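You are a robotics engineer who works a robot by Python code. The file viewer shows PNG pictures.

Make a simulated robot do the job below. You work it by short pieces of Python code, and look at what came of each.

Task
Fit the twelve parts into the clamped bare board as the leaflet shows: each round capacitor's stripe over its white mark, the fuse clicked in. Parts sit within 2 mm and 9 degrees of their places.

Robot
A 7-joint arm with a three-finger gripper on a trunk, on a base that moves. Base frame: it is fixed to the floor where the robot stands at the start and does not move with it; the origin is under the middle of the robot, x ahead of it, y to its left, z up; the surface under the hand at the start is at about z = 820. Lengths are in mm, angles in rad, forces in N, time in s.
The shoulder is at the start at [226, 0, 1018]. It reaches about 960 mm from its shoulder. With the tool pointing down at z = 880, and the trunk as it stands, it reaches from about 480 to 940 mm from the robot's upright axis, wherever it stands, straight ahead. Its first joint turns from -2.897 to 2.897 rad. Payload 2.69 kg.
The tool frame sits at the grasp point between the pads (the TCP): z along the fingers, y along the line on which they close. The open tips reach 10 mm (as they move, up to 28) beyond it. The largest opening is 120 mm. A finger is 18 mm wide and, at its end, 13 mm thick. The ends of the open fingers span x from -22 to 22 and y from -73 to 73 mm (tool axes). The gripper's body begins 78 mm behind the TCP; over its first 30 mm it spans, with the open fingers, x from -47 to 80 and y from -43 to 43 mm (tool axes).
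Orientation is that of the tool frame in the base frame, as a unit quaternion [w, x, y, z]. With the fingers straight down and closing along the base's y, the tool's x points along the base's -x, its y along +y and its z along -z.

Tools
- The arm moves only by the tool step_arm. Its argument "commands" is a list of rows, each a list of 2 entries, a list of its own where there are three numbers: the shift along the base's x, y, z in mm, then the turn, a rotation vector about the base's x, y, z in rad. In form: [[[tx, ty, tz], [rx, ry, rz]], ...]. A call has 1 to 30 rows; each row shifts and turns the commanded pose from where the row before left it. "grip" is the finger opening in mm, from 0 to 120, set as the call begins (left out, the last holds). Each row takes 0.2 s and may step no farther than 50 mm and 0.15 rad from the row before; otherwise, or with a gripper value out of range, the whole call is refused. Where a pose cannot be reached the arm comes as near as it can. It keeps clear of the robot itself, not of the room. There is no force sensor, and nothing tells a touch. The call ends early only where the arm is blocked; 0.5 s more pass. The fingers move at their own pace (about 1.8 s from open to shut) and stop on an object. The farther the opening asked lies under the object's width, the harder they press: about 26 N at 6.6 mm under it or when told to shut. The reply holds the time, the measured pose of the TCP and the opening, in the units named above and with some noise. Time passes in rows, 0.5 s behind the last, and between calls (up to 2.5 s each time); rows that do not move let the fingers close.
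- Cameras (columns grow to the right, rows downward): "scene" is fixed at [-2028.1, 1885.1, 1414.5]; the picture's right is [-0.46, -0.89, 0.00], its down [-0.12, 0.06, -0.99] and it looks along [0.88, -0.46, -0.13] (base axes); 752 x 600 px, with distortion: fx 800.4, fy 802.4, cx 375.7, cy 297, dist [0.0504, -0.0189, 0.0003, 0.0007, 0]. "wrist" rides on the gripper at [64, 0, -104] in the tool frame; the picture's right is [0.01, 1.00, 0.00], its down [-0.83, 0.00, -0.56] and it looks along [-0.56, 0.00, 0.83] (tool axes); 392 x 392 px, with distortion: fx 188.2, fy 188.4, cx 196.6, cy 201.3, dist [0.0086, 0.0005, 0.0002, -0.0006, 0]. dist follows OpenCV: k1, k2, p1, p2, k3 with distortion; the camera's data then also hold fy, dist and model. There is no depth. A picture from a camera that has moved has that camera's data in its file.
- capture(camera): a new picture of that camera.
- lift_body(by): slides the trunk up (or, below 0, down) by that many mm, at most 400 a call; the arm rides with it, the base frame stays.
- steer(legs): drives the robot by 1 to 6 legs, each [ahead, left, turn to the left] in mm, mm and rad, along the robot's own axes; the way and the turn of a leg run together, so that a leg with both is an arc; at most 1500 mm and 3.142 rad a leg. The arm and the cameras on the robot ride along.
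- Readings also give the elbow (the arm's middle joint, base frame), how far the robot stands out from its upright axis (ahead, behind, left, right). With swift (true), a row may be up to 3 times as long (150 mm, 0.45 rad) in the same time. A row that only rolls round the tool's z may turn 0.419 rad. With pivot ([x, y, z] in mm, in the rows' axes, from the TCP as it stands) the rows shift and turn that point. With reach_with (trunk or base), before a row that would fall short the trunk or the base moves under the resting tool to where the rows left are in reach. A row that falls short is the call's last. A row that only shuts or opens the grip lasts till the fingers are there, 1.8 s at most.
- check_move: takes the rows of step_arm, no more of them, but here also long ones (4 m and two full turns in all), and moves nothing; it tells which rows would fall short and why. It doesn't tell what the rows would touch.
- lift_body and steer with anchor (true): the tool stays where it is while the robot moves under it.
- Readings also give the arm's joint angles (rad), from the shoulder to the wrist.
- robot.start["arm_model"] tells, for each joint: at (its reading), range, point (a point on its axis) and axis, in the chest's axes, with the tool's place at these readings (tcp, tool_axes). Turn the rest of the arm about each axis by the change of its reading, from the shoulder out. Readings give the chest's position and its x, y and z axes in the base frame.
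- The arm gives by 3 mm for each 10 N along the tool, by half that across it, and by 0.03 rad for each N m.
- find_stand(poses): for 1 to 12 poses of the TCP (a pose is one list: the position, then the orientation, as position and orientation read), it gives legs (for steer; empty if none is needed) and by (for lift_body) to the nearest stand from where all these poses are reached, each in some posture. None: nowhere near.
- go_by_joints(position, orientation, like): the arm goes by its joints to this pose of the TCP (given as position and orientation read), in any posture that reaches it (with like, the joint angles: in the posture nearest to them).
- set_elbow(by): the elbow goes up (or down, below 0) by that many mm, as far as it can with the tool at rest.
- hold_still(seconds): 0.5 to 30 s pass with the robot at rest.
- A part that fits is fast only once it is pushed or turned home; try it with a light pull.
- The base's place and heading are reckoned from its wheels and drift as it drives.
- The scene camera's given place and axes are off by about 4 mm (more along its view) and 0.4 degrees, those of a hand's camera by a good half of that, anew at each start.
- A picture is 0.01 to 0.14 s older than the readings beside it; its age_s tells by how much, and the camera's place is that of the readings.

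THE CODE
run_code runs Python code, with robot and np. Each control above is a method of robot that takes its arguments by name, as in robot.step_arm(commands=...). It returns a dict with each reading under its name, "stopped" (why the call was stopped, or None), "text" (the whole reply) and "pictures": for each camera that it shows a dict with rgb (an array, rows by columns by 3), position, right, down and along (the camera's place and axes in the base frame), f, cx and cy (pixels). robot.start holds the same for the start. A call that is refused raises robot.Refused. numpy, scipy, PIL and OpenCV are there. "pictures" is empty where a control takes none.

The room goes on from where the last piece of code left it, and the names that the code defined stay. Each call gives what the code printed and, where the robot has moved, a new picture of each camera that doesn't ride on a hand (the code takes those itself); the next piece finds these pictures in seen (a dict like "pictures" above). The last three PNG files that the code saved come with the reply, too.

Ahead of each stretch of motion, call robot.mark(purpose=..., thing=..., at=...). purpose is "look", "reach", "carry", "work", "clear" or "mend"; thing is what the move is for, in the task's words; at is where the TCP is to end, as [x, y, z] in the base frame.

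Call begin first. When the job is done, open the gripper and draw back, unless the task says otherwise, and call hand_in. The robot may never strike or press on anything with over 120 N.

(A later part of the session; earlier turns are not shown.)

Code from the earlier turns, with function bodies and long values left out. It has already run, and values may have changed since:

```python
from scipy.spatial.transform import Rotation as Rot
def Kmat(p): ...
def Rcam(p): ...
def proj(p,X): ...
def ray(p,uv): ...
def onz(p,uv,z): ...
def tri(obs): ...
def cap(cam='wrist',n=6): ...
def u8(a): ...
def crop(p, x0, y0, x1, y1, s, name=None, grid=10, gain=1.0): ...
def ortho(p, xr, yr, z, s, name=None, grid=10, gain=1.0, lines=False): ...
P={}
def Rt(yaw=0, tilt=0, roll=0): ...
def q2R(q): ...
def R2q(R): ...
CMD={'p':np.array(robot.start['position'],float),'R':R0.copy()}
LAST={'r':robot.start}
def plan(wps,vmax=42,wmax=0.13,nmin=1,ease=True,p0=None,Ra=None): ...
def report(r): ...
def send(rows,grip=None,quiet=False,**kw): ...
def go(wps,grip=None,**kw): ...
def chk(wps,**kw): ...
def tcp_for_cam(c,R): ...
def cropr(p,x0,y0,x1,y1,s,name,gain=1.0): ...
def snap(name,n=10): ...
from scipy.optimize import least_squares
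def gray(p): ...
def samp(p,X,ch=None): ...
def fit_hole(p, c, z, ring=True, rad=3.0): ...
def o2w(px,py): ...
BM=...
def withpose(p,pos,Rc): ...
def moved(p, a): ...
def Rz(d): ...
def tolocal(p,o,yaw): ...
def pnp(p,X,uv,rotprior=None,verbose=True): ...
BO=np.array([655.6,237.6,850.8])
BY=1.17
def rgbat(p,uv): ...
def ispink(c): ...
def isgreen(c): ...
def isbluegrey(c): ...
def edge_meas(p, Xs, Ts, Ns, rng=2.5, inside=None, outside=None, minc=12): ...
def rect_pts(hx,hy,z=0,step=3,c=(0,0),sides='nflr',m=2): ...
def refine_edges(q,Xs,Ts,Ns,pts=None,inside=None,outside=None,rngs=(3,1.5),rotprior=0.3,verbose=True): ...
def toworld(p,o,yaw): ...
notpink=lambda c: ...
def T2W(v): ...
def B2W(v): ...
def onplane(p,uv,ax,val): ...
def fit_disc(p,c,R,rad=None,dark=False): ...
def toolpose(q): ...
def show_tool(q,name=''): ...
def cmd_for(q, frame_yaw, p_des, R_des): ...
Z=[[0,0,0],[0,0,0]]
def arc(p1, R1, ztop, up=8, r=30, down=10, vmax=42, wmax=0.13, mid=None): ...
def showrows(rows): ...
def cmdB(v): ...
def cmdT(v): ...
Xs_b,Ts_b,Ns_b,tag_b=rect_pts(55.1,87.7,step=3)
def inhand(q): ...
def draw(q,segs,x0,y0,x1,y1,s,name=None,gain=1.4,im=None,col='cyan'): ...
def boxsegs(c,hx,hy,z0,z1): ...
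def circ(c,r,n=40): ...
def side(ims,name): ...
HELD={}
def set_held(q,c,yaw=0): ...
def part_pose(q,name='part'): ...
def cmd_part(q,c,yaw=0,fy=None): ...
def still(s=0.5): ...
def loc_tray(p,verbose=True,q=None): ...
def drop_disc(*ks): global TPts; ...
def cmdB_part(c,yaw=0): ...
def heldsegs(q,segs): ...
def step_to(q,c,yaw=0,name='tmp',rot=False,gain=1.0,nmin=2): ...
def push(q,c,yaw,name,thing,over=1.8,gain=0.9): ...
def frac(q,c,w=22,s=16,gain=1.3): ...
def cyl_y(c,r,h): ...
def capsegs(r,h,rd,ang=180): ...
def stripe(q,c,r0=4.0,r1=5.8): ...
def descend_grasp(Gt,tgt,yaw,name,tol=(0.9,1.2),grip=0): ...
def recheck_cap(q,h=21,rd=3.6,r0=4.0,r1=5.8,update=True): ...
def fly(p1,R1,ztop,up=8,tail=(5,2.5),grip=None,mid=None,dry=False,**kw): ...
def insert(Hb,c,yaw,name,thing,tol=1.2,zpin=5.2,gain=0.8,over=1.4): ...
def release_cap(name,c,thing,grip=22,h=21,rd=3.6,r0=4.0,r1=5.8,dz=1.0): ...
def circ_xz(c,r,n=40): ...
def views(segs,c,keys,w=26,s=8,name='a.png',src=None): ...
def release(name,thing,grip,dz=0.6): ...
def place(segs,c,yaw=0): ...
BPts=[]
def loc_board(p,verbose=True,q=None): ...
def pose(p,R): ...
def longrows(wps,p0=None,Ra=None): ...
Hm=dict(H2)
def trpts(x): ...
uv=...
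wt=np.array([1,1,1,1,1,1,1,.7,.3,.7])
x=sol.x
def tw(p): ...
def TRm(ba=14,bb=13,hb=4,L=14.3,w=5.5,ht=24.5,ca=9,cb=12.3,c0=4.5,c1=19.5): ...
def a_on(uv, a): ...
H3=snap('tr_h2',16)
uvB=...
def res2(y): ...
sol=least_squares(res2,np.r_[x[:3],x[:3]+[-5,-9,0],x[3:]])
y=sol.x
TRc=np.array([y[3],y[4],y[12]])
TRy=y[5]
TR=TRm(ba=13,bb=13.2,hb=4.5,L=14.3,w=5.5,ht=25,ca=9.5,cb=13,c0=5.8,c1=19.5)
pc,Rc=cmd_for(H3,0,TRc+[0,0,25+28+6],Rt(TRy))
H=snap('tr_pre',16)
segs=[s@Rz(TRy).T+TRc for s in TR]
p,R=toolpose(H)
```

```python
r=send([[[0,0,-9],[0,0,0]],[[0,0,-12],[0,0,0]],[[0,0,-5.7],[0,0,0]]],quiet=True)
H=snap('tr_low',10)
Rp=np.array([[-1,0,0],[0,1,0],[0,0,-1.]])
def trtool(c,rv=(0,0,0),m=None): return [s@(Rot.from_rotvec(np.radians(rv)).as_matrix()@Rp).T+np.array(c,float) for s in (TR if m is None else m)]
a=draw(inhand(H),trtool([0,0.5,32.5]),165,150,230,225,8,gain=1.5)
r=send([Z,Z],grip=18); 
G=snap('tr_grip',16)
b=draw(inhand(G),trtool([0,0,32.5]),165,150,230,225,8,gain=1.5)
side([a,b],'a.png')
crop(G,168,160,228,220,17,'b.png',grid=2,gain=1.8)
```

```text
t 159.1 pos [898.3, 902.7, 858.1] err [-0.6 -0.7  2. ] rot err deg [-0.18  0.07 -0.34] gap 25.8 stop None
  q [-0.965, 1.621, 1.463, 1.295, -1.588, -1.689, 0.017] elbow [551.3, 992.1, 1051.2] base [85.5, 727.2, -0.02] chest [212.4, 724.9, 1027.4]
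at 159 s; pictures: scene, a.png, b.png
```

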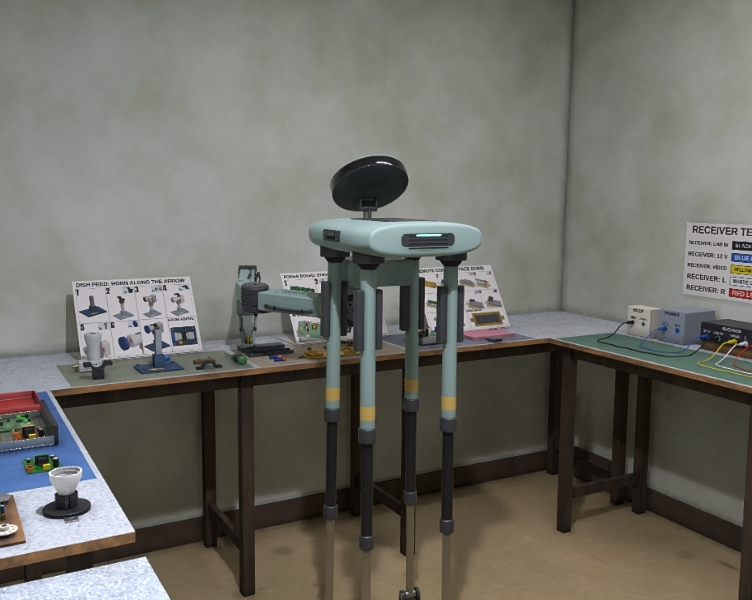

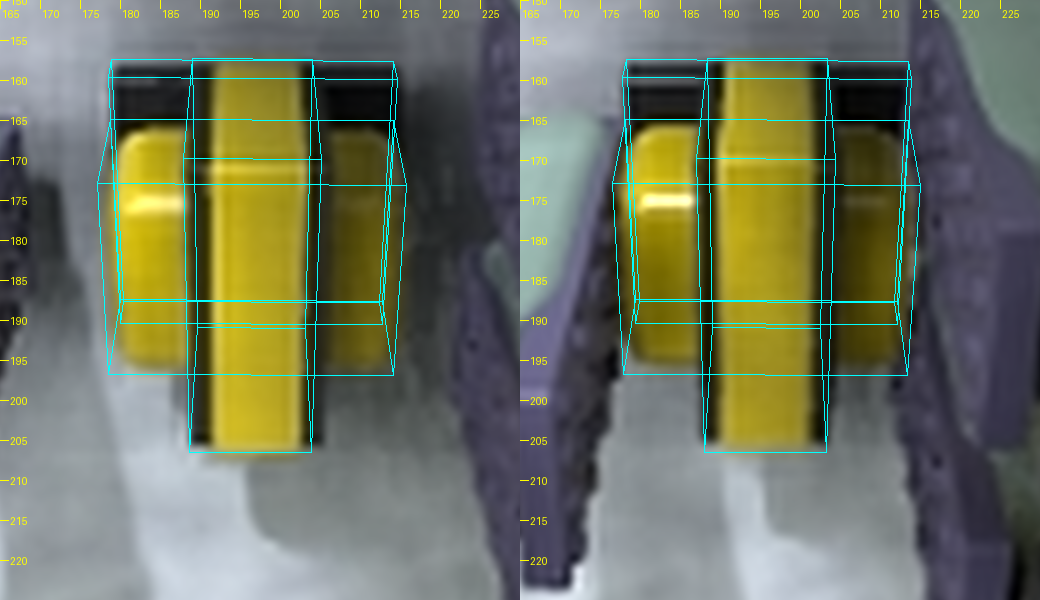

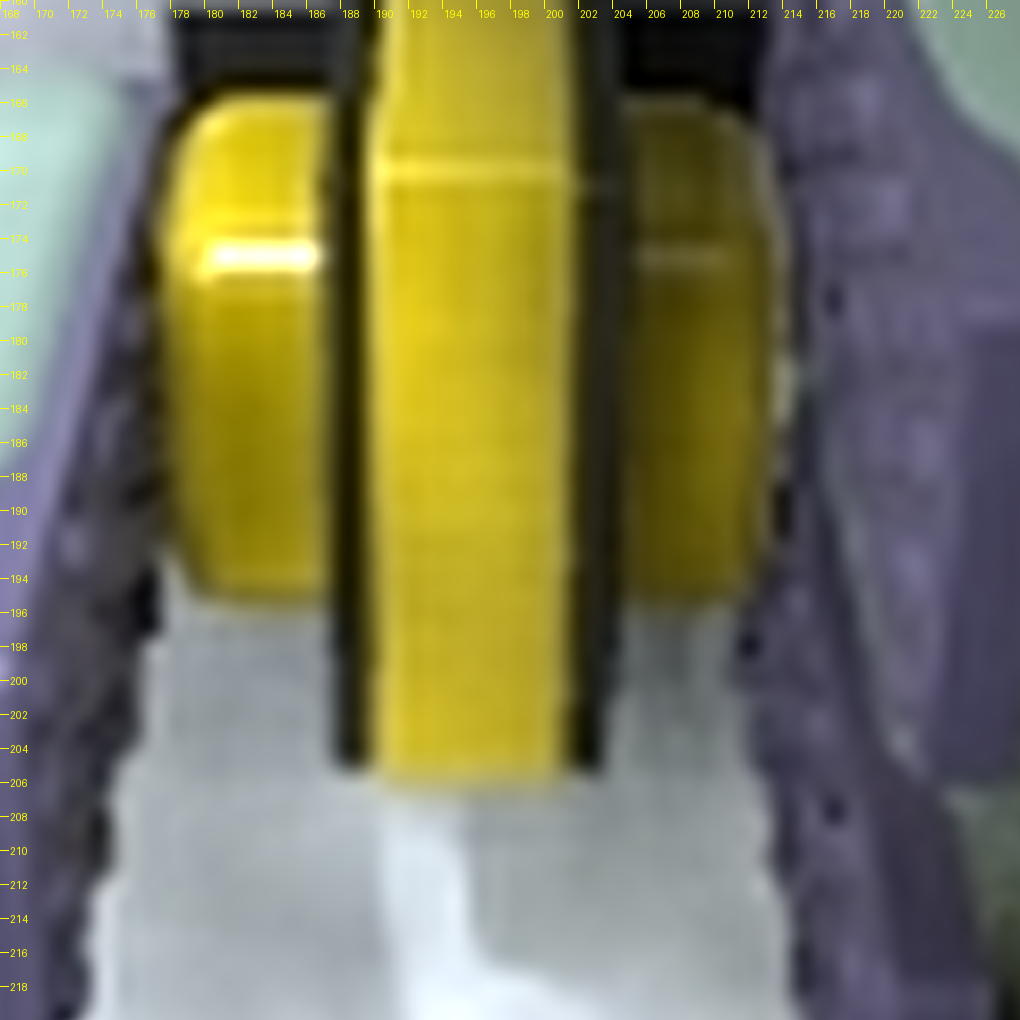

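```python
HELD['p']=np.array([0.,0.,32.5])
# part frame as on the board: x along the coil (narrow pins at +x), y along the core.  tool +y = part +x, tool z = part -z
HELD['R']=np.array([[0,1,0],[1,0,0],[0,0,-1.]]).T
print(np.round(Rz(0)@HELD['R'].T,2), np.round(Rt(-90),2))
F=P['tr_far']
print('leaflet corner (odometry now)',onz(F,(26,168),820), 'mat edge',onz(F,[(44,194.5),(208.5,193)],820),'wall',onz(F,[(100,277.5),(270,277.5)],820))
B=P['hs_clear']; print('before: mat edge',onz(B,[(150,243.7),(230,243.7)],820))
ortho(P['w0'],(560,1080),(100,900),820,1.4,'a.png',grid=50,gain=1.2)
ortho(P['L1'],(560,1080),(200,1000),820,1.4,'b.png',grid=50,gain=1.2)
ortho(F,(560,1080),(400,1200),820,1.4,'c.png',grid=50,gain=1.2)
```

```text
[[ 0.  1.  0.]
 [ 1.  0.  0.]
 [ 0.  0. -1.]] [[-0.  1.  0.]
 [ 1.  0.  0.]
 [ 0.  0. -1.]]
leaflet corner (odometry now) [[793.85171782 740.14290492 820.        ]] mat edge [[837.39350904 746.14151325 820.        ]
 [831.43904949 998.81384208 820.        ]] wall [[1045.05197601  775.1368404   820.        ]
 [1038.29709996 1138.15349616  820.        ]]
before: mat edge [[851.0289761  186.78805432 820.        ]
 [845.8701306  334.30136579 820.        ]]
at 159 s; pictures: a.png, b.png, c.png
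```

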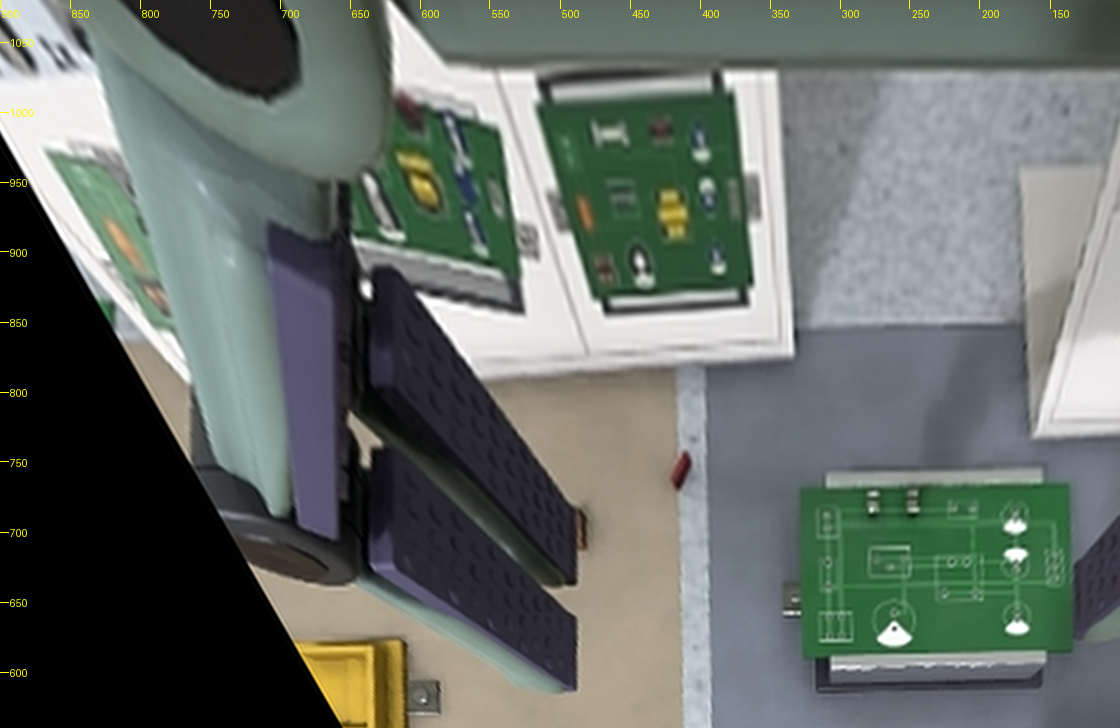

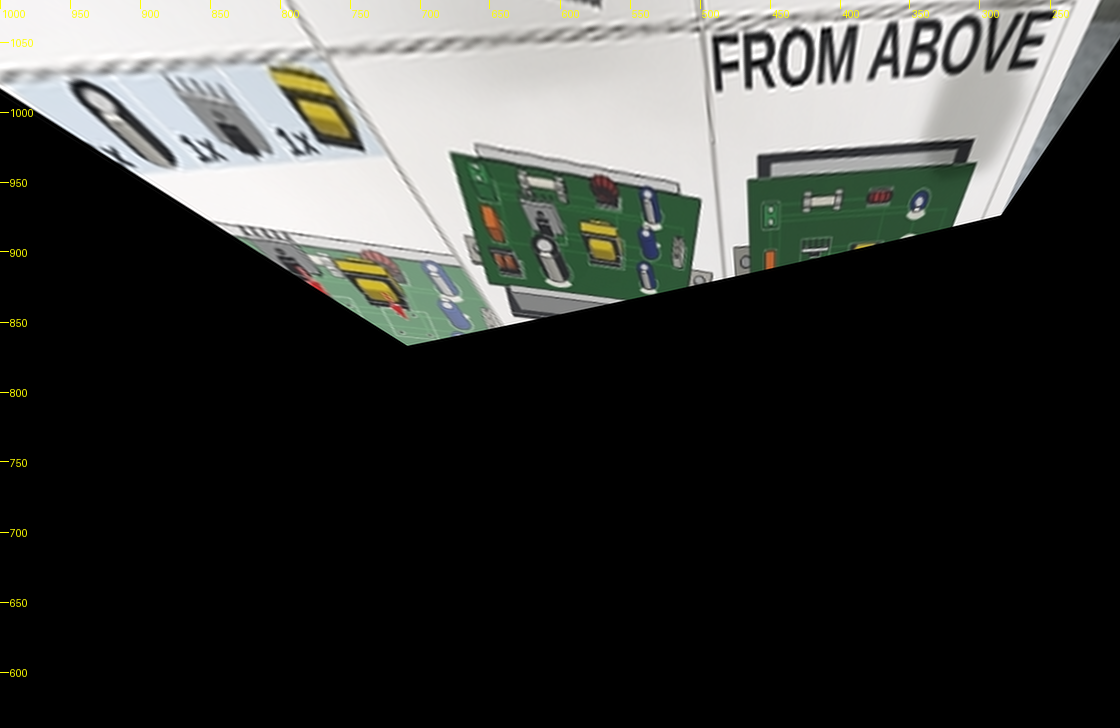

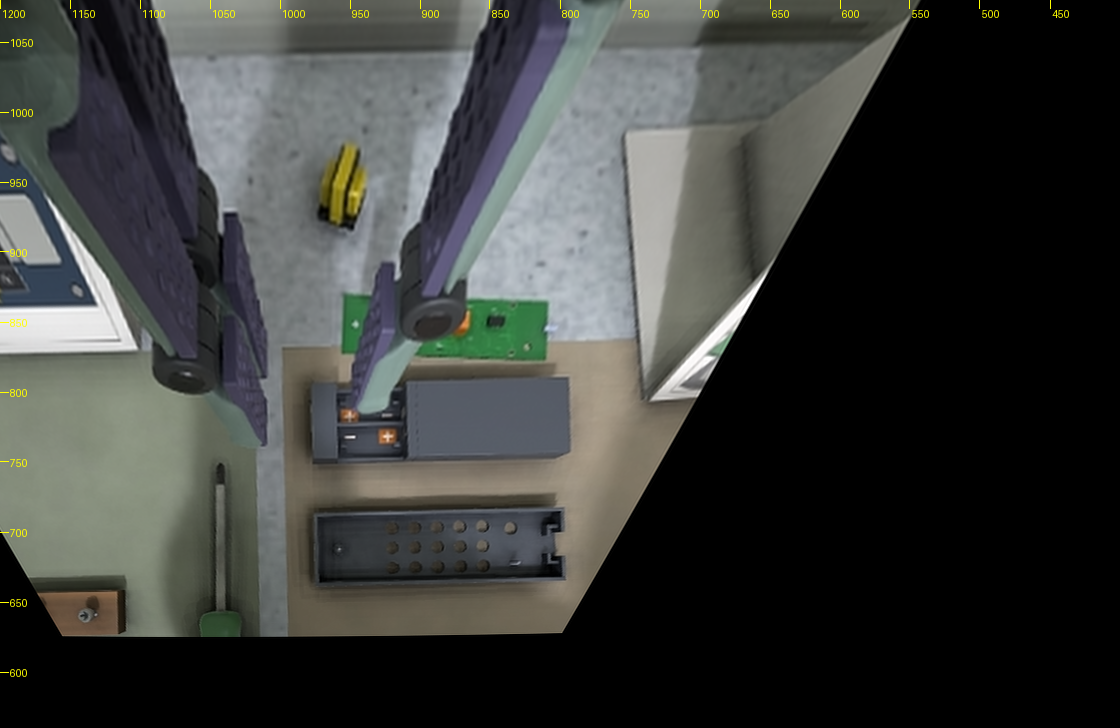

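```python
S=P['S2']
crop(S,280,320,400,360,10,'a.png',grid=5)
print('scene: left',onz(S,(296.5,345),820),'right',onz(S,(389,334.5),820))
print('wrist before, right corner',onz(P['L2'],(392-930/3,392-1130/3),820))
print('scene PCB etc: remote near corner',onz(S,(249.5,356.7),820),'wrist',onz(F,(193,52),820+12))
tgt=B2W(np.array([-6,-15,0.])); print(tgt)
hov=np.array([tgt[0],tgt[1]-5,851+30+22+6+32.5])
p0=CMD['p']
wps=[(p0+[0,0,22],CMD['R']),(p0+[-12,-1,55],CMD['R']),(np.array([820,880,935.]),Rt(-26)),(np.array([740,820,945.]),Rt(-35)),(np.array([690,720,950.]),Rt(-46)),(np.array([660,450,950.]),Rt(-72)),(np.array([651,260,948.]),Rt(-87)),(hov,Rt(-90+BY))]
rows=[[[0,0,6.],[0,0,0]]]+plan(wps,vmax=46,p0=p0+[0,0,6]); showrows(rows); print(robot.check_move(commands=rows)['text'])
```

```text
scene: left [[793.05191226 767.74233232 820.        ]] right [[825.58283606 347.31415243 820.        ]]
wrist before, right corner [[826.16192857 329.20564434 820.        ]]
scene PCB etc: remote near corner [[669.95265097 996.33711104 820.        ]] wrist [[664.08273362 976.039474   832.        ]]
[649.90753493 222.48061372 850.8       ]
21 [[899, 903, 862], [897, 903, 884], [872, 897, 916], [831, 884, 931], [794, 860, 938], [758, 833, 943], [730, 799, 946], [709, 759, 948], [690, 718, 950], [685, 673, 950], [680, 628, 950], [675, 583, 950], [670, 538, 950], [665, 493, 950], [660, 448, 950], [658, 403, 950], [656, 357, 949], [653, 312, 949], [651, 267, 948], [650, 231, 944], [650, 217, 942]]
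every row is in reach
at 159 s; pictures: scene, a.png
```

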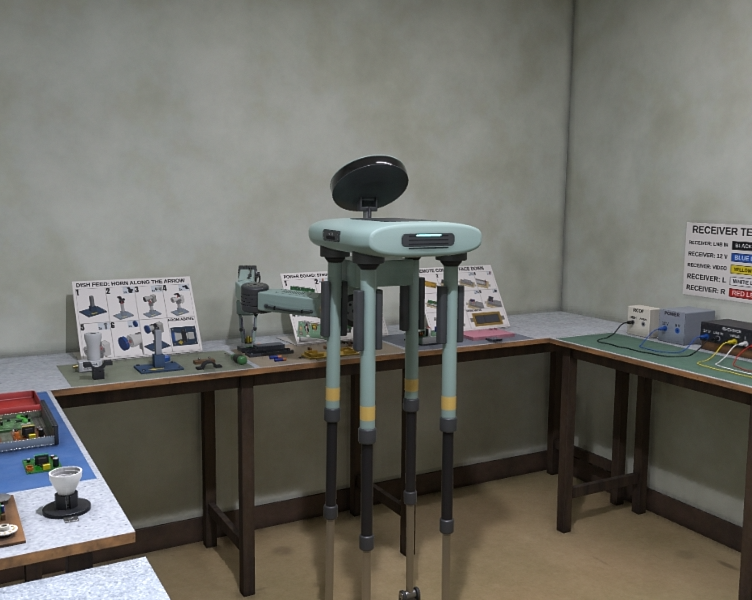

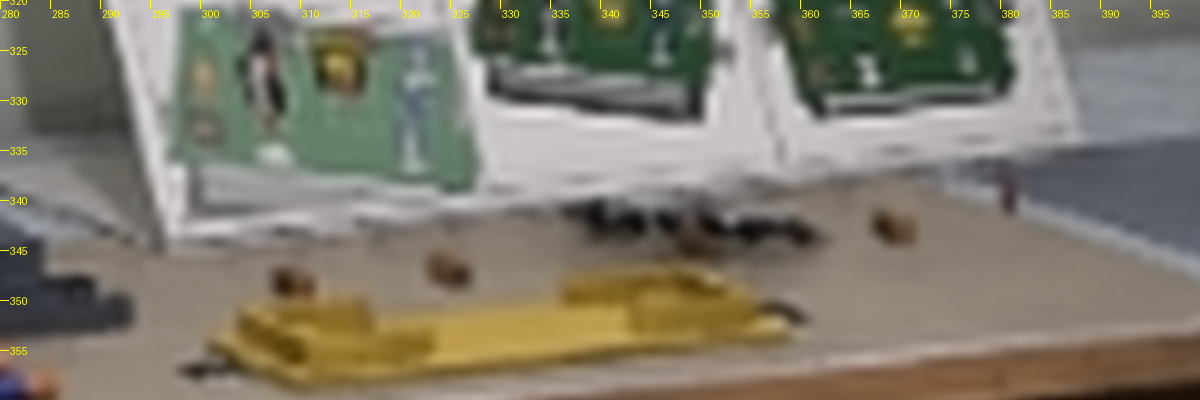

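```python
robot.mark(purpose='carry',thing='transformer',at=[float(hov[0]),float(hov[1]),884.0])
r=send(rows+[Z])
H=snap('tr_hover',16)
q0=tolocal(H,BO+[0,-6,0],BY)
segs=boxsegs((0,0),55,87.5,0,0)[:1]+[circ_ for h in BM['tr'] for circ_ in [np.array([[h[0]+2*np.cos(t),h[1]+2*np.sin(t),0] for t in np.linspace(0,6.3,12)])]]
draw(q0,segs,90,0,330,300,3.6,'a.png',gain=1.3)
draw(inhand(H),trtool([0,0,32.5]),165,150,230,225,10,'b.png',gain=1.5)
```

```text
t 163.9 pos [652.9, 217.6, 942.8] err [3.  0.1 1.3] rot err deg [ 0.08  0.24 -0.2 ] gap 25.8 stop None
  q [0.321, 1.885, 1.571, 1.22, -1.873, -1.677, -0.024] elbow [626.5, 573.0, 1130.4] base [85.5, 727.3, -0.02] chest [211.9, 724.9, 1018.7]
at 164 s; pictures: scene, a.png, b.png
```

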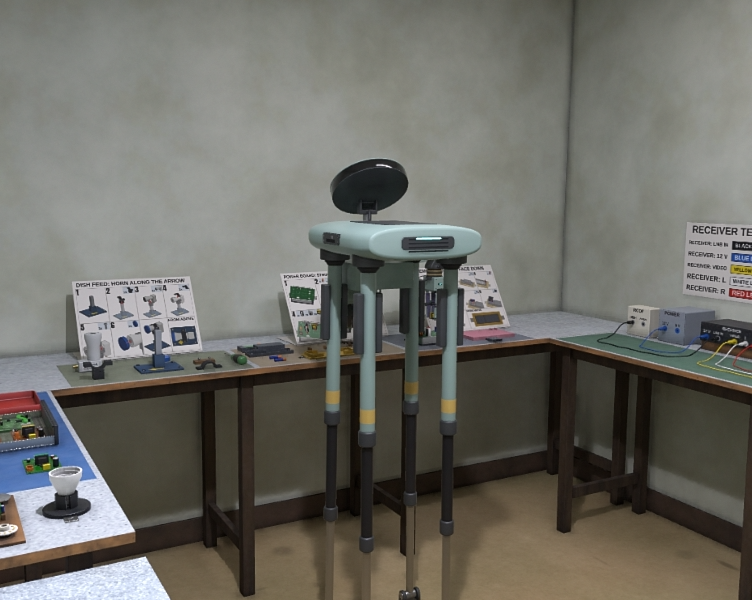

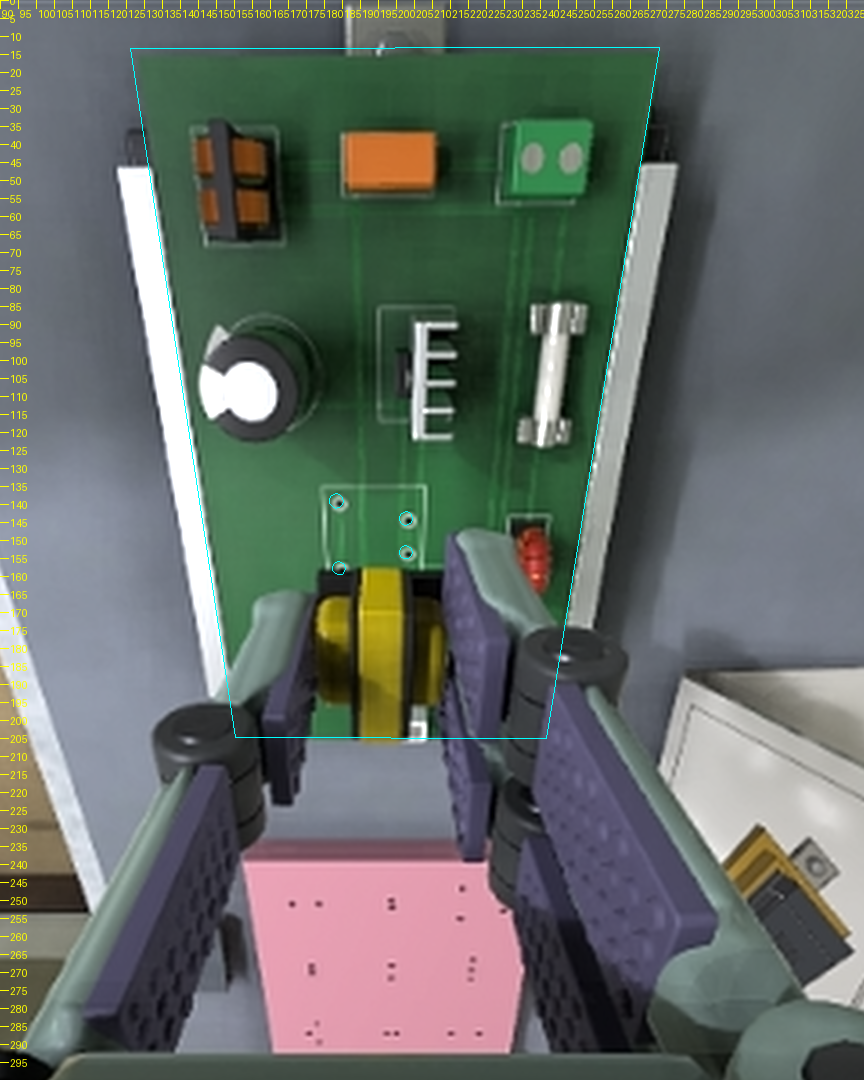

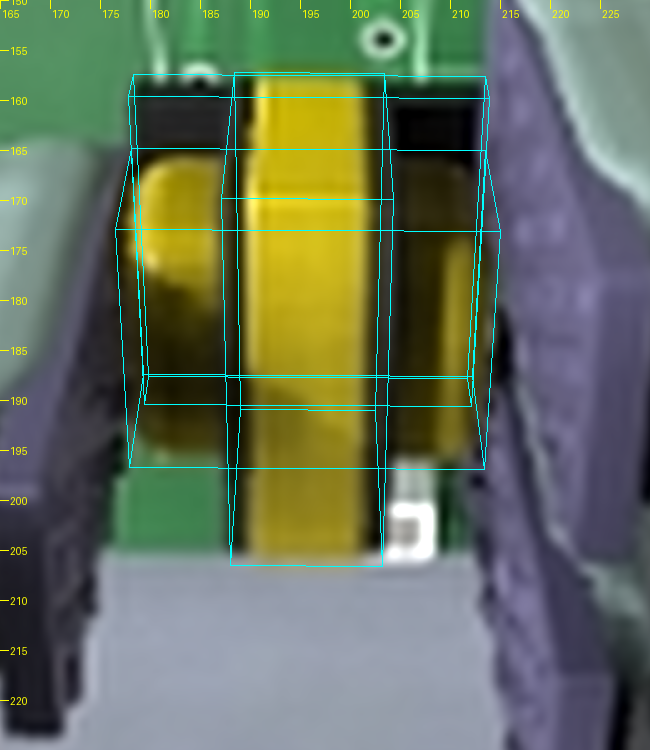

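```python
BO_old=BO.copy(); BO=BO+np.array([0,-6,0.])
HELD['p']=np.array([-0.2,0.,32.5])
Hb=loc_board(H); part_pose(Hb)
pc,Rc=cmd_part(Hb,(-6,-15,9.5),0); d=pc-CMD['p']; print(d,np.degrees(Rot.from_matrix(Rc@CMD['R'].T).as_rotvec()))
rv=Rot.from_matrix(Rc@CMD['R'].T).as_rotvec()
rows=[[[float(d[0]),float(d[1]),-10.],[float(a) for a in rv]],[[0,0,float(d[2]+10+14)],[0,0,0]],[[0,0,-10.],[0,0,0]],[[0,0,-4.],[0,0,0]],Z]
showrows(rows)
assert np.abs(d[:2]).max()<6
robot.mark(purpose='carry',thing='transformer',at=[float(pc[0]),float(pc[1]),float(pc[2]-9.5)])
r=send(rows)
H=snap('tr_h3',16); Hb=loc_board(H); part_pose(Hb)
TRb=[s@Rz(90) for s in TR]  # board-aligned model (coil along x)
segs=[np.array([[h[0]+2*np.cos(t),h[1]+2*np.sin(t),0] for t in np.linspace(0,6.3,12)]) for h in BM['tr']]+boxsegs((-6,-15),15,15,0,0)[:1]
im=draw(Hb,segs,160,135,235,225,11,gain=1.4,col='red'); draw(Hb,heldsegs(Hb,TRb),160,135,235,225,11,'a.png',im=im)
crop(H,90,0,330,300,3.6,'b.png',grid=0,gain=1.3)
```

```text
board: holes 3 discs 2 res 0.09 dpos [-2.27  2.37  0.61] drot [-0.39 -0.5  -0.06]
part [ -3.81 -13.47  61.98] rx,ry,yaw [-0.29 -0.23 -0.44] | tool-cmd [2.05 0.89 3.77]
[ -2.03124066  -1.73015904 -52.47431111] [0.28179454 0.23317057 0.43789196]
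5 [[648, 216, 932], [648, 216, 903], [648, 216, 893], [648, 216, 889], [648, 216, 889]]
t 165.1 pos [650.5, 216.7, 890.6] err [2.6 0.9 1.6] rot err deg [ 0.03  0.58 -0.31] gap 25.8 stop None
  q [0.311, 1.819, 1.616, 1.276, -1.834, -1.606, -0.058] elbow [632.8, 575.6, 1108.8] base [85.5, 727.2, -0.02] chest [211.9, 724.8, 1018.8]
board: holes 0 discs 2 res 0.14 dpos [-0.28  3.94 -0.93] drot [-0.57 -0.23 -0.25]
part [ -6.03 -14.7    8.22] rx,ry,yaw [-0.26  0.53 -0.06] | tool-cmd [2.31 1.34 2.49]
at 165 s; pictures: scene, a.png, b.png
```

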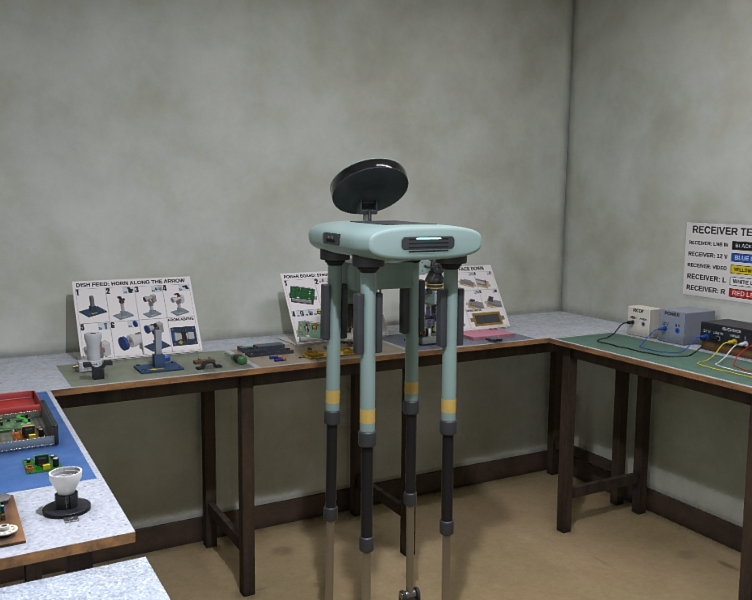

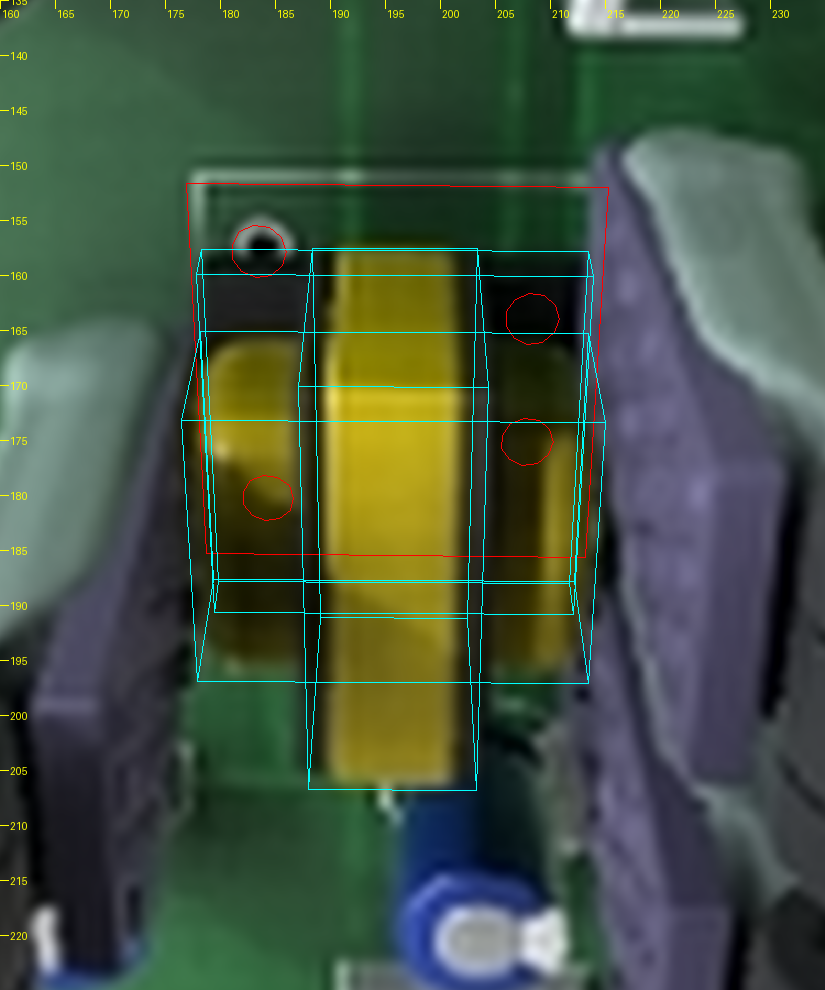

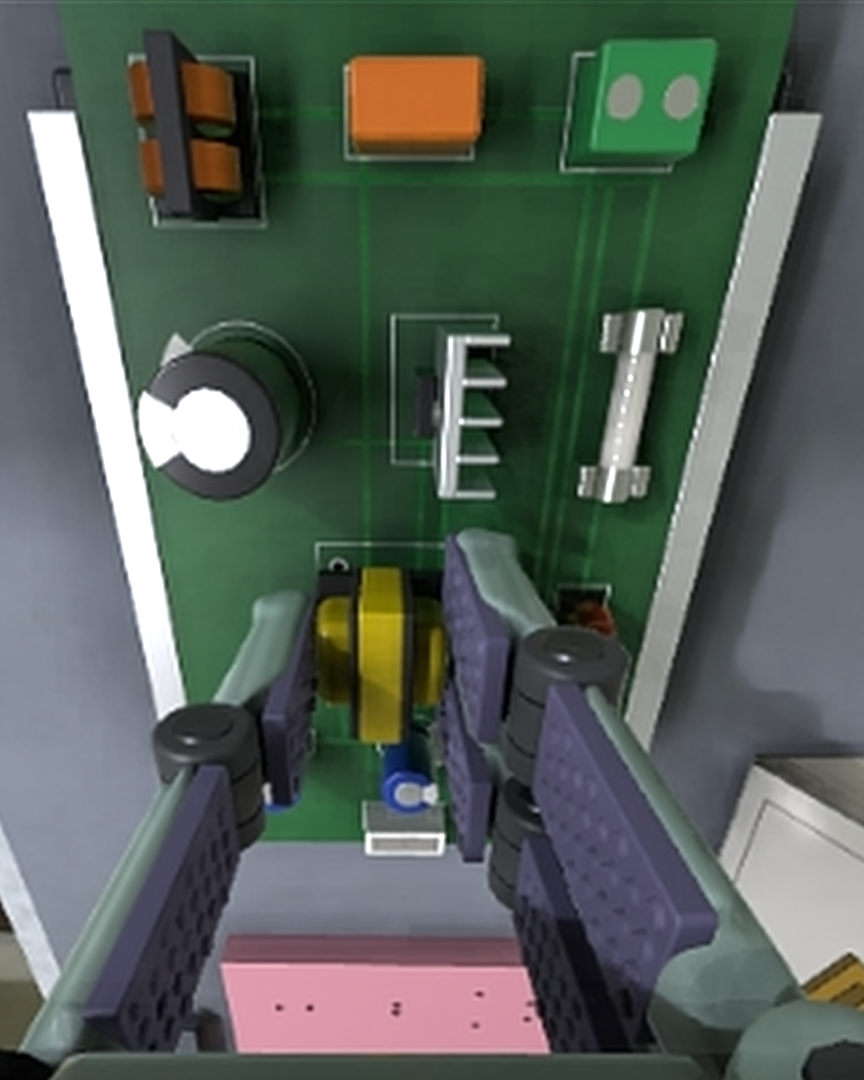

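```python
def loc2(H,extra):
    q=loc_board(H)
    Xp=[];Up=[]
    for c_,R in BPts:
        u=proj(q,c_)[0]
        if not((u>12).all() and u[0]<380 and u[1]<280): continue
        try: r=fit_disc(q,c_,R)
        except Exception: r=None
        if r and r[2]>0.88 and abs(r[3]-R)<0.35 and np.linalg.norm(r[0]-c_[:2])<1: Xp.append(c_);Up.append(r[1])
    for X,U in extra: Xp.append(X);Up.append(U)
    return refine_edges(q,Xs_b,Ts_b,Ns_b,pts=(np.array(Xp,float),np.array(Up)),inside=isgreen,outside=lambda c:~isgreen(c),rngs=(2,2),rotprior=0.25,verbose=False)
Hb=loc2(H,[((-16,-5,0),(183.7,157.3))]*3); c,_=part_pose(Hb); print(proj(Hb,(-16,-5,0)))
assert np.abs(c[:2]-[-6,-15]).max()<0.7
Hb=push(Hb,(-6,-15),0,'tr_h4','transformer',over=1.3,gain=0.6)
H=P['tr_h4']; report(LAST['r'])
im=draw(Hb,segs,160,135,235,225,8,gain=1.4,col='red'); draw(Hb,heldsegs(Hb,TRb),160,135,235,225,8,im=im)
side([im,crop(H,160,135,235,225,8,grid=5,gain=1.8)],'a.png')
```

```text
board: holes 0 discs 2 res 0.14 dpos [-0.28  3.94 -0.93] drot [-0.57 -0.23 -0.25]
part [ -6.04 -14.96   8.6 ] rx,ry,yaw [0.16 0.61 0.18] | tool-cmd [2.35 0.84 2.87]
[[183.63890556 157.39099554]]
board: holes 0 discs 2 res 0.12 dpos [ 0.53  2.09 -2.  ] drot [-0.52 -0.05 -0.26]
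part [ -7.29 -14.99   6.6 ] rx,ry,yaw [-0.48  0.29  0.05] | tool-cmd [ 1.1   1.14 10.76]
t 166.0 pos [648.4, 214.6, 887.8] err [ 0.7 -1.2  8.7] rot err deg [-0.29  0.25 -0.31] gap 25.8 stop None
  q [0.309, 1.813, 1.614, 1.285, -1.824, -1.599, -0.066] elbow [632.8, 575.6, 1103.8] base [85.5, 727.2, -0.02] chest [212.8, 725.3, 1019.8]
at 166 s; pictures: scene, a.png
```

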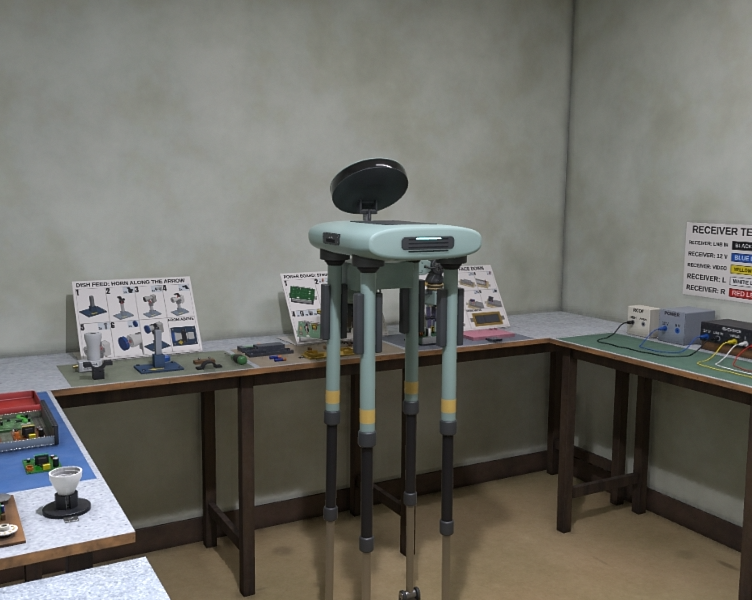

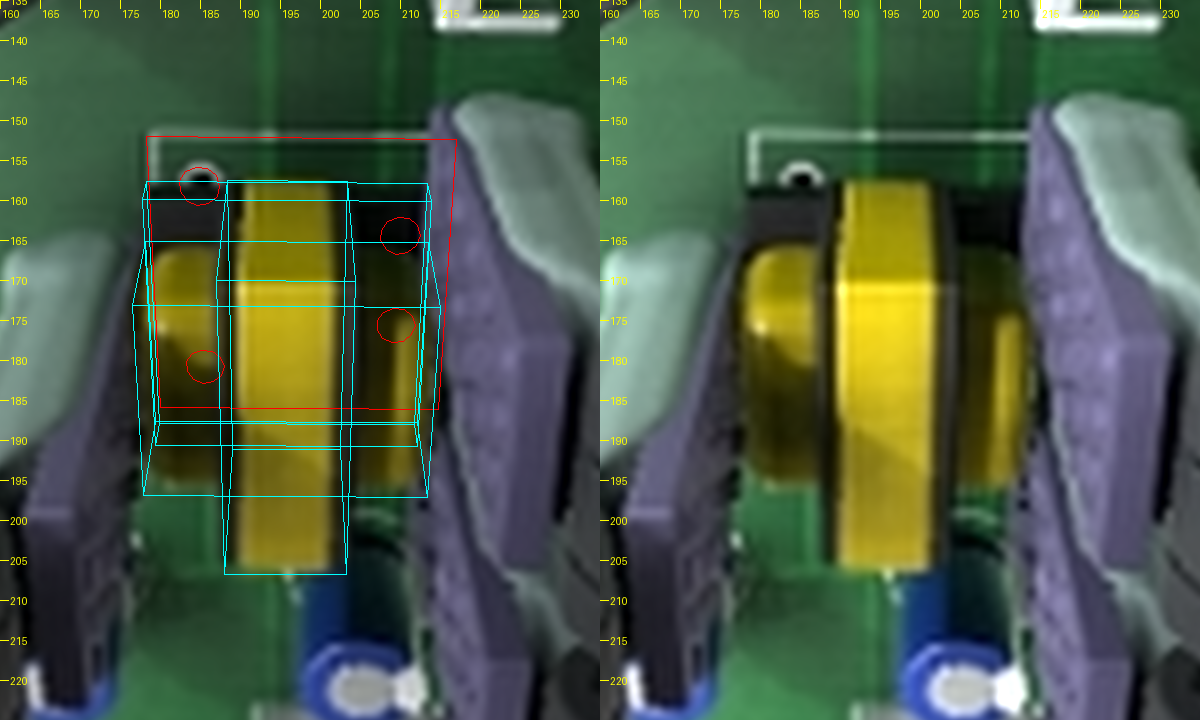

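```python
robot.mark(purpose='mend',thing='transformer',at=[float(v) for v in CMD['p']+[0.8,0,9]])
r=send([[[0,0,6.],[0,0,0]],[[0.8,0,2.6],[0,0,0]],Z])
H=snap('tr_h5',16); Hb=loc_board(H); part_pose(Hb)
im=draw(Hb,segs,165,140,225,200,10,gain=1.4,col='red'); draw(Hb,heldsegs(Hb,TRb),165,140,225,200,10,im=im)
side([im,crop(H,165,140,225,200,10,grid=5,gain=1.8)],'a.png')
crop(H,174,146,198,166,40,'b.png',grid=1,gain=1.8)
```

```text
t 166.7 pos [648.6, 214.3, 887.9] err [ 0.1 -1.5  0.2] rot err deg [ 0.03  0.58 -0.15] gap 25.8 stop None
  q [0.312, 1.812, 1.611, 1.278, -1.827, -1.607, -0.063] elbow [633.7, 574.2, 1103.2] base [85.5, 727.2, -0.02] chest [212.7, 723.1, 1018.7]
board: holes 0 discs 2 res 0.15 dpos [-0.61  3.67 -0.44] drot [-0.5  -0.2  -0.24]
part [ -7.41 -15.08   6.68] rx,ry,yaw [-0.24  0.48 -0.01] | tool-cmd [0.29 0.92 2.25]
at 167 s; pictures: scene, a.png, b.png
```

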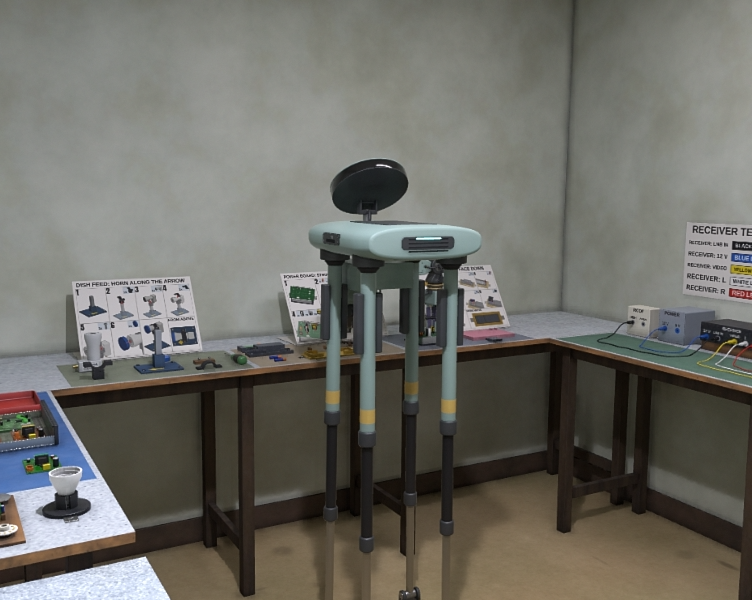

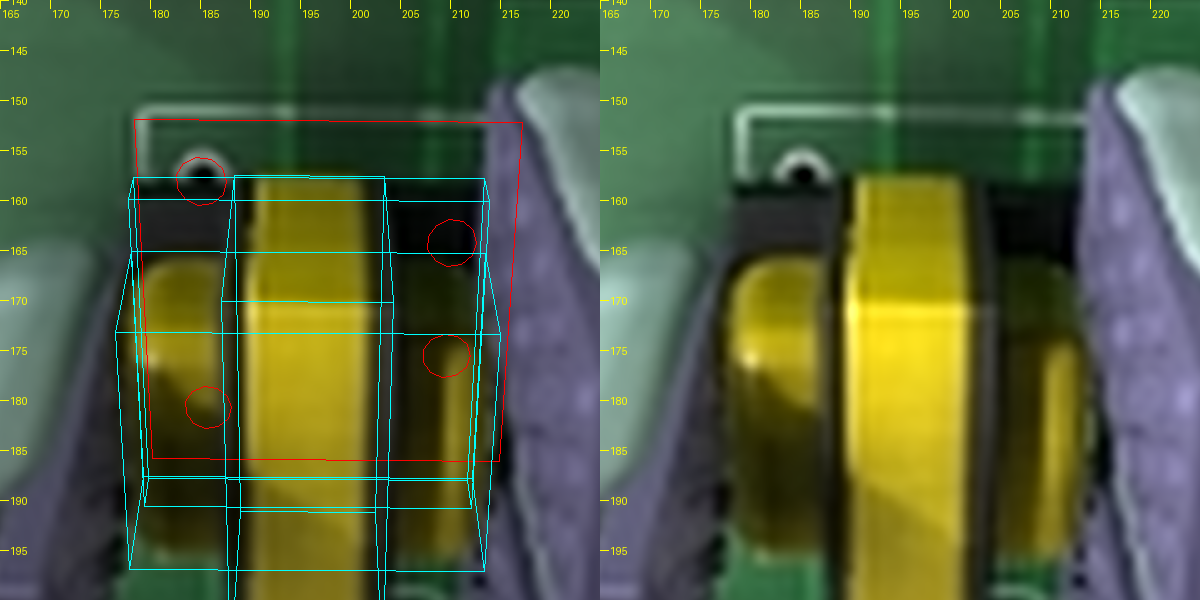

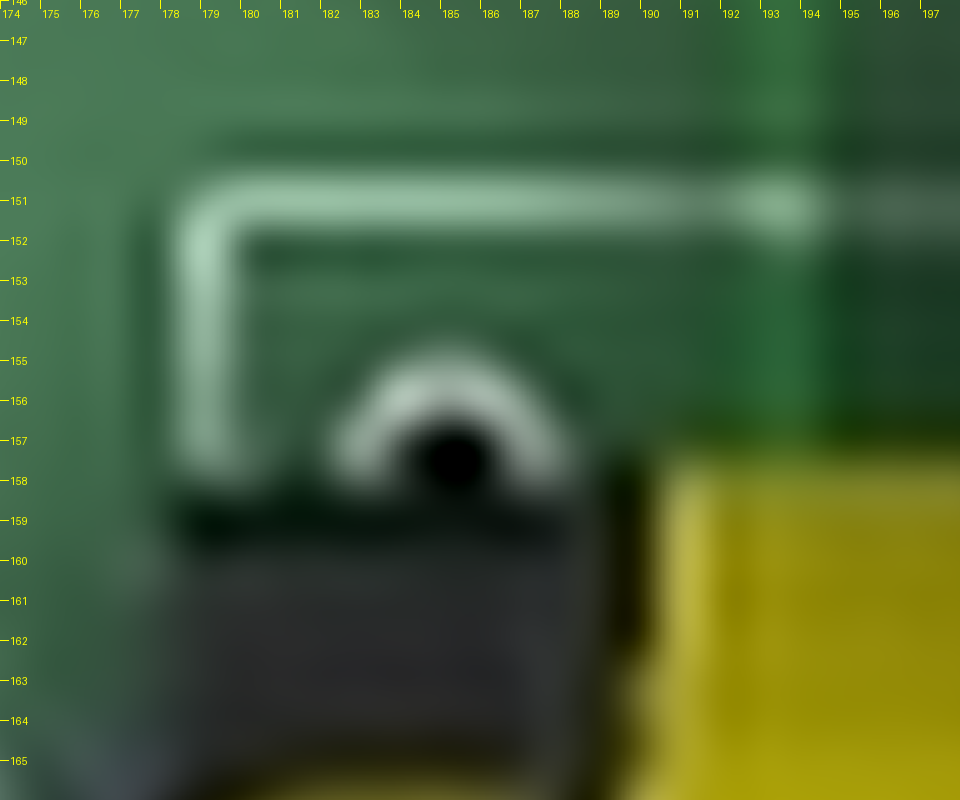

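```python
HELD['p']=np.array([-1.0,0.,33.3])
robot.mark(purpose='mend',thing='transformer',at=[float(v) for v in CMD['p']+[1.2,1.5,0.8]])
r=send([[[1.2,1.5,0.8],[0,0,0]],Z])
H=snap('tr_h6',16); Hb=loc_board(H); part_pose(Hb); print(proj(Hb,(-16,-5,0)))
im=draw(Hb,segs,165,140,225,200,10,gain=1.4,col='red'); draw(Hb,heldsegs(Hb,TRb),165,140,225,200,10,im=im)
side([im,crop(H,165,140,225,200,10,grid=5,gain=1.8)],'a.png')
crop(H,174,146,198,166,40,'b.png',grid=1,gain=1.8)
```

```text
t 167.2 pos [651.4, 214.8, 890.1] err [ 1.7 -2.5  1.6] rot err deg [ 0.03  0.58 -0.15] gap 25.8 stop None
  q [0.311, 1.812, 1.609, 1.276, -1.827, -1.609, -0.059] elbow [632.6, 575.7, 1105.0] base [85.5, 727.2, -0.02] chest [212.8, 723.2, 1018.9]
board: holes 0 discs 3 res 0.12 dpos [0.52 2.47 0.68] drot [-0.55 -0.17 -0.26]
part [ -6.09 -15.57   6.8 ] rx,ry,yaw [-0.14  0.55  0.02] | tool-cmd [ 0.43 -0.29  2.37]
[[183.56076557 158.09348686]]
at 167 s; pictures: scene, a.png, b.png
```

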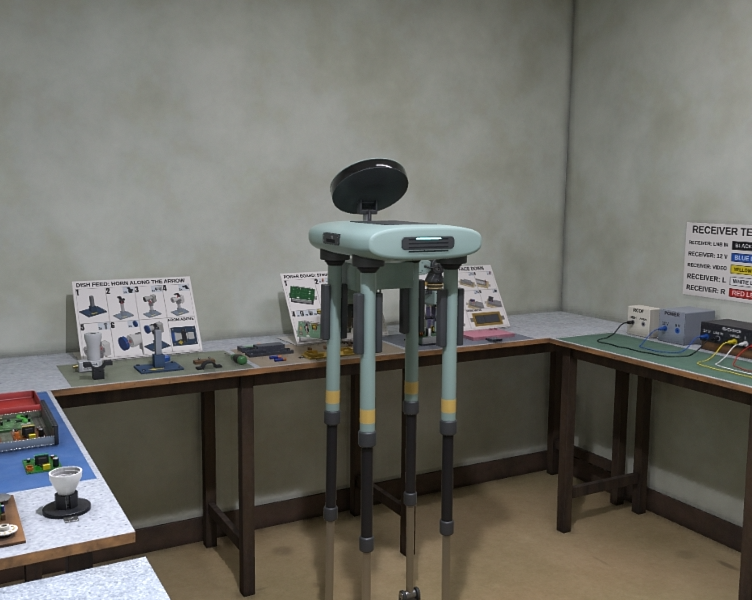

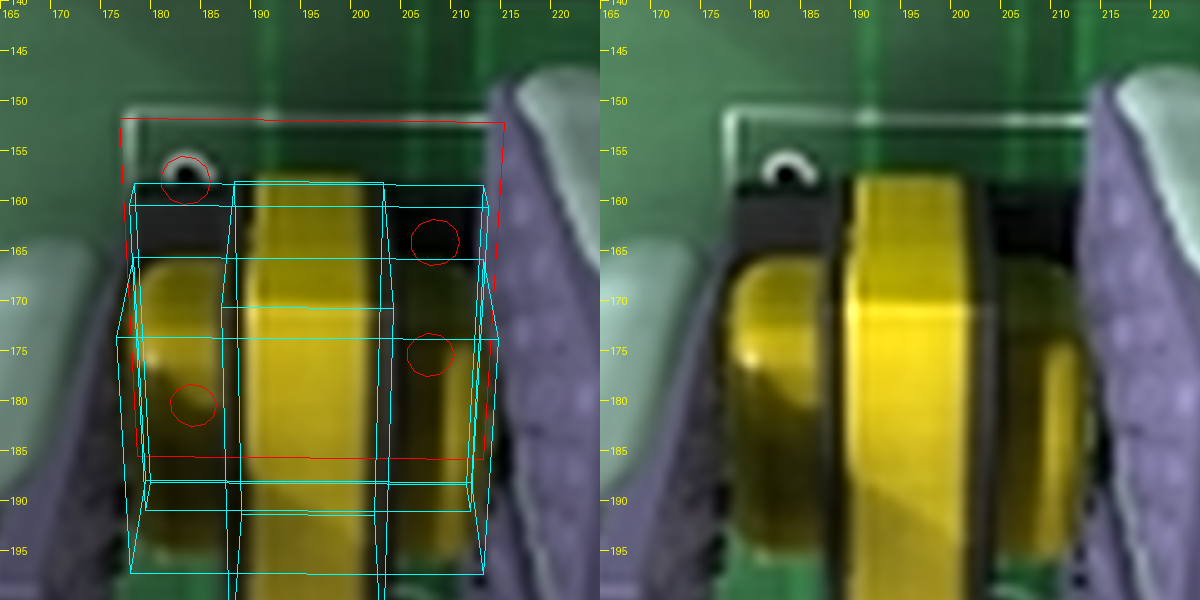

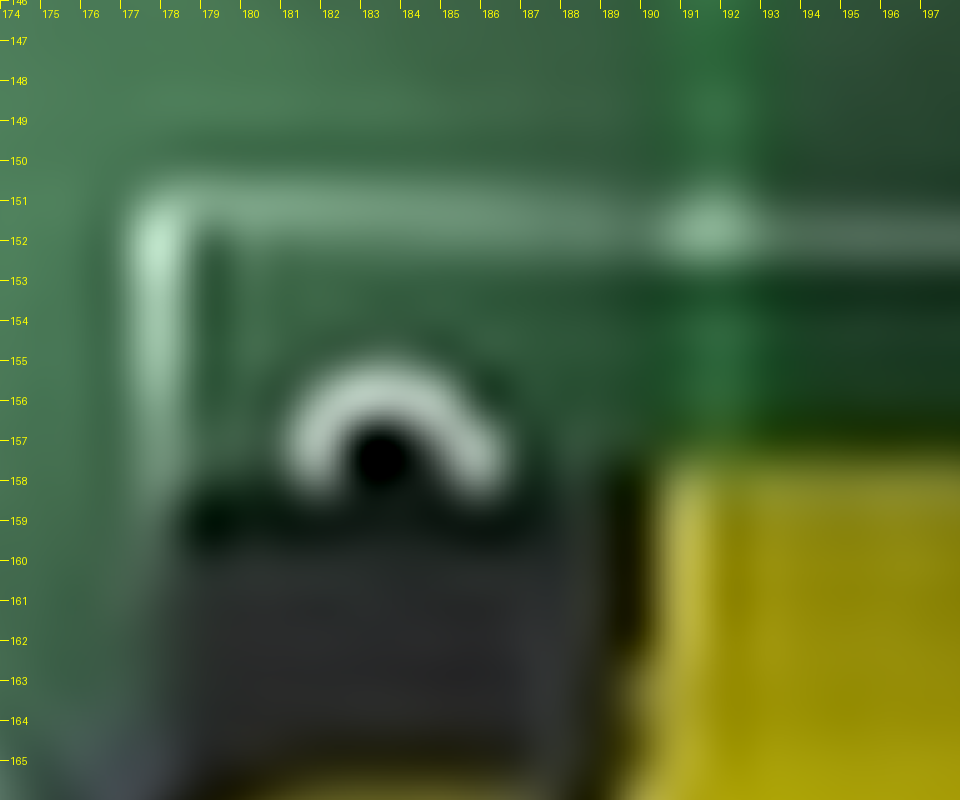

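```python
robot.mark(purpose='work',thing='transformer',at=[float(v) for v in CMD['p']+[-0.4,0.3,-6.8]])
r=send([[[-0.4,0.3,-1.5],[0,0,0]],[[0,0,-2.5],[0,0,0]],Z])
H=snap('tr_h7',16); Hb=loc_board(H); c,_=part_pose(Hb)
if c[2]<4.3:
    r=send([[[0,0,-float(c[2]+1.5)/2],[0,0,0]]]*2+[Z])
    H=snap('tr_h8',16); Hb=loc_board(H); c,_=part_pose(Hb)
im=draw(Hb,segs,165,140,225,200,10,gain=1.4,col='red'); draw(Hb,heldsegs(Hb,TRb),165,140,225,200,10,im=im)
side([im,crop(H,165,140,225,200,10,grid=5,gain=1.8)],'a.png')
```

```text
t 167.9 pos [651.3, 215.5, 883.6] err [ 2.  -2.1 -0.9] rot err deg [ 0.03  0.58 -0.15] gap 25.8 stop None
  q [0.311, 1.806, 1.613, 1.279, -1.822, -1.604, -0.061] elbow [631.7, 573.9, 1102.3] base [85.5, 727.2, -0.02] chest [212.8, 723.1, 1018.9]
board: holes 0 discs 2 res 0.13 dpos [0.35 3.73 0.42] drot [-0.51 -0.23 -0.27]
part [ -6.   -15.27   2.96] rx,ry,yaw [-0.17  0.5  -0.02] | tool-cmd [ 0.89 -0.28  2.53]
t 168.7 pos [651.6, 215.2, 882.8] err [ 2.3 -2.4  2.7] rot err deg [-0.05  0.34 -0.15] gap 25.8 stop None
  q [0.307, 1.803, 1.613, 1.285, -1.815, -1.599, -0.063] elbow [635.0, 576.4, 1100.2] base [85.4, 727.3, -0.02] chest [212.5, 723.2, 1019.0]
board: holes 0 discs 3 res 0.2 dpos [ 1.86  3.18 -0.46] drot [-0.6   0.11 -0.16]
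part [ -5.25 -15.41   0.53] rx,ry,yaw [-0.38  0.51  0.01] | tool-cmd [ 1.63 -0.29  4.56]
at 169 s; pictures: scene, a.png
```

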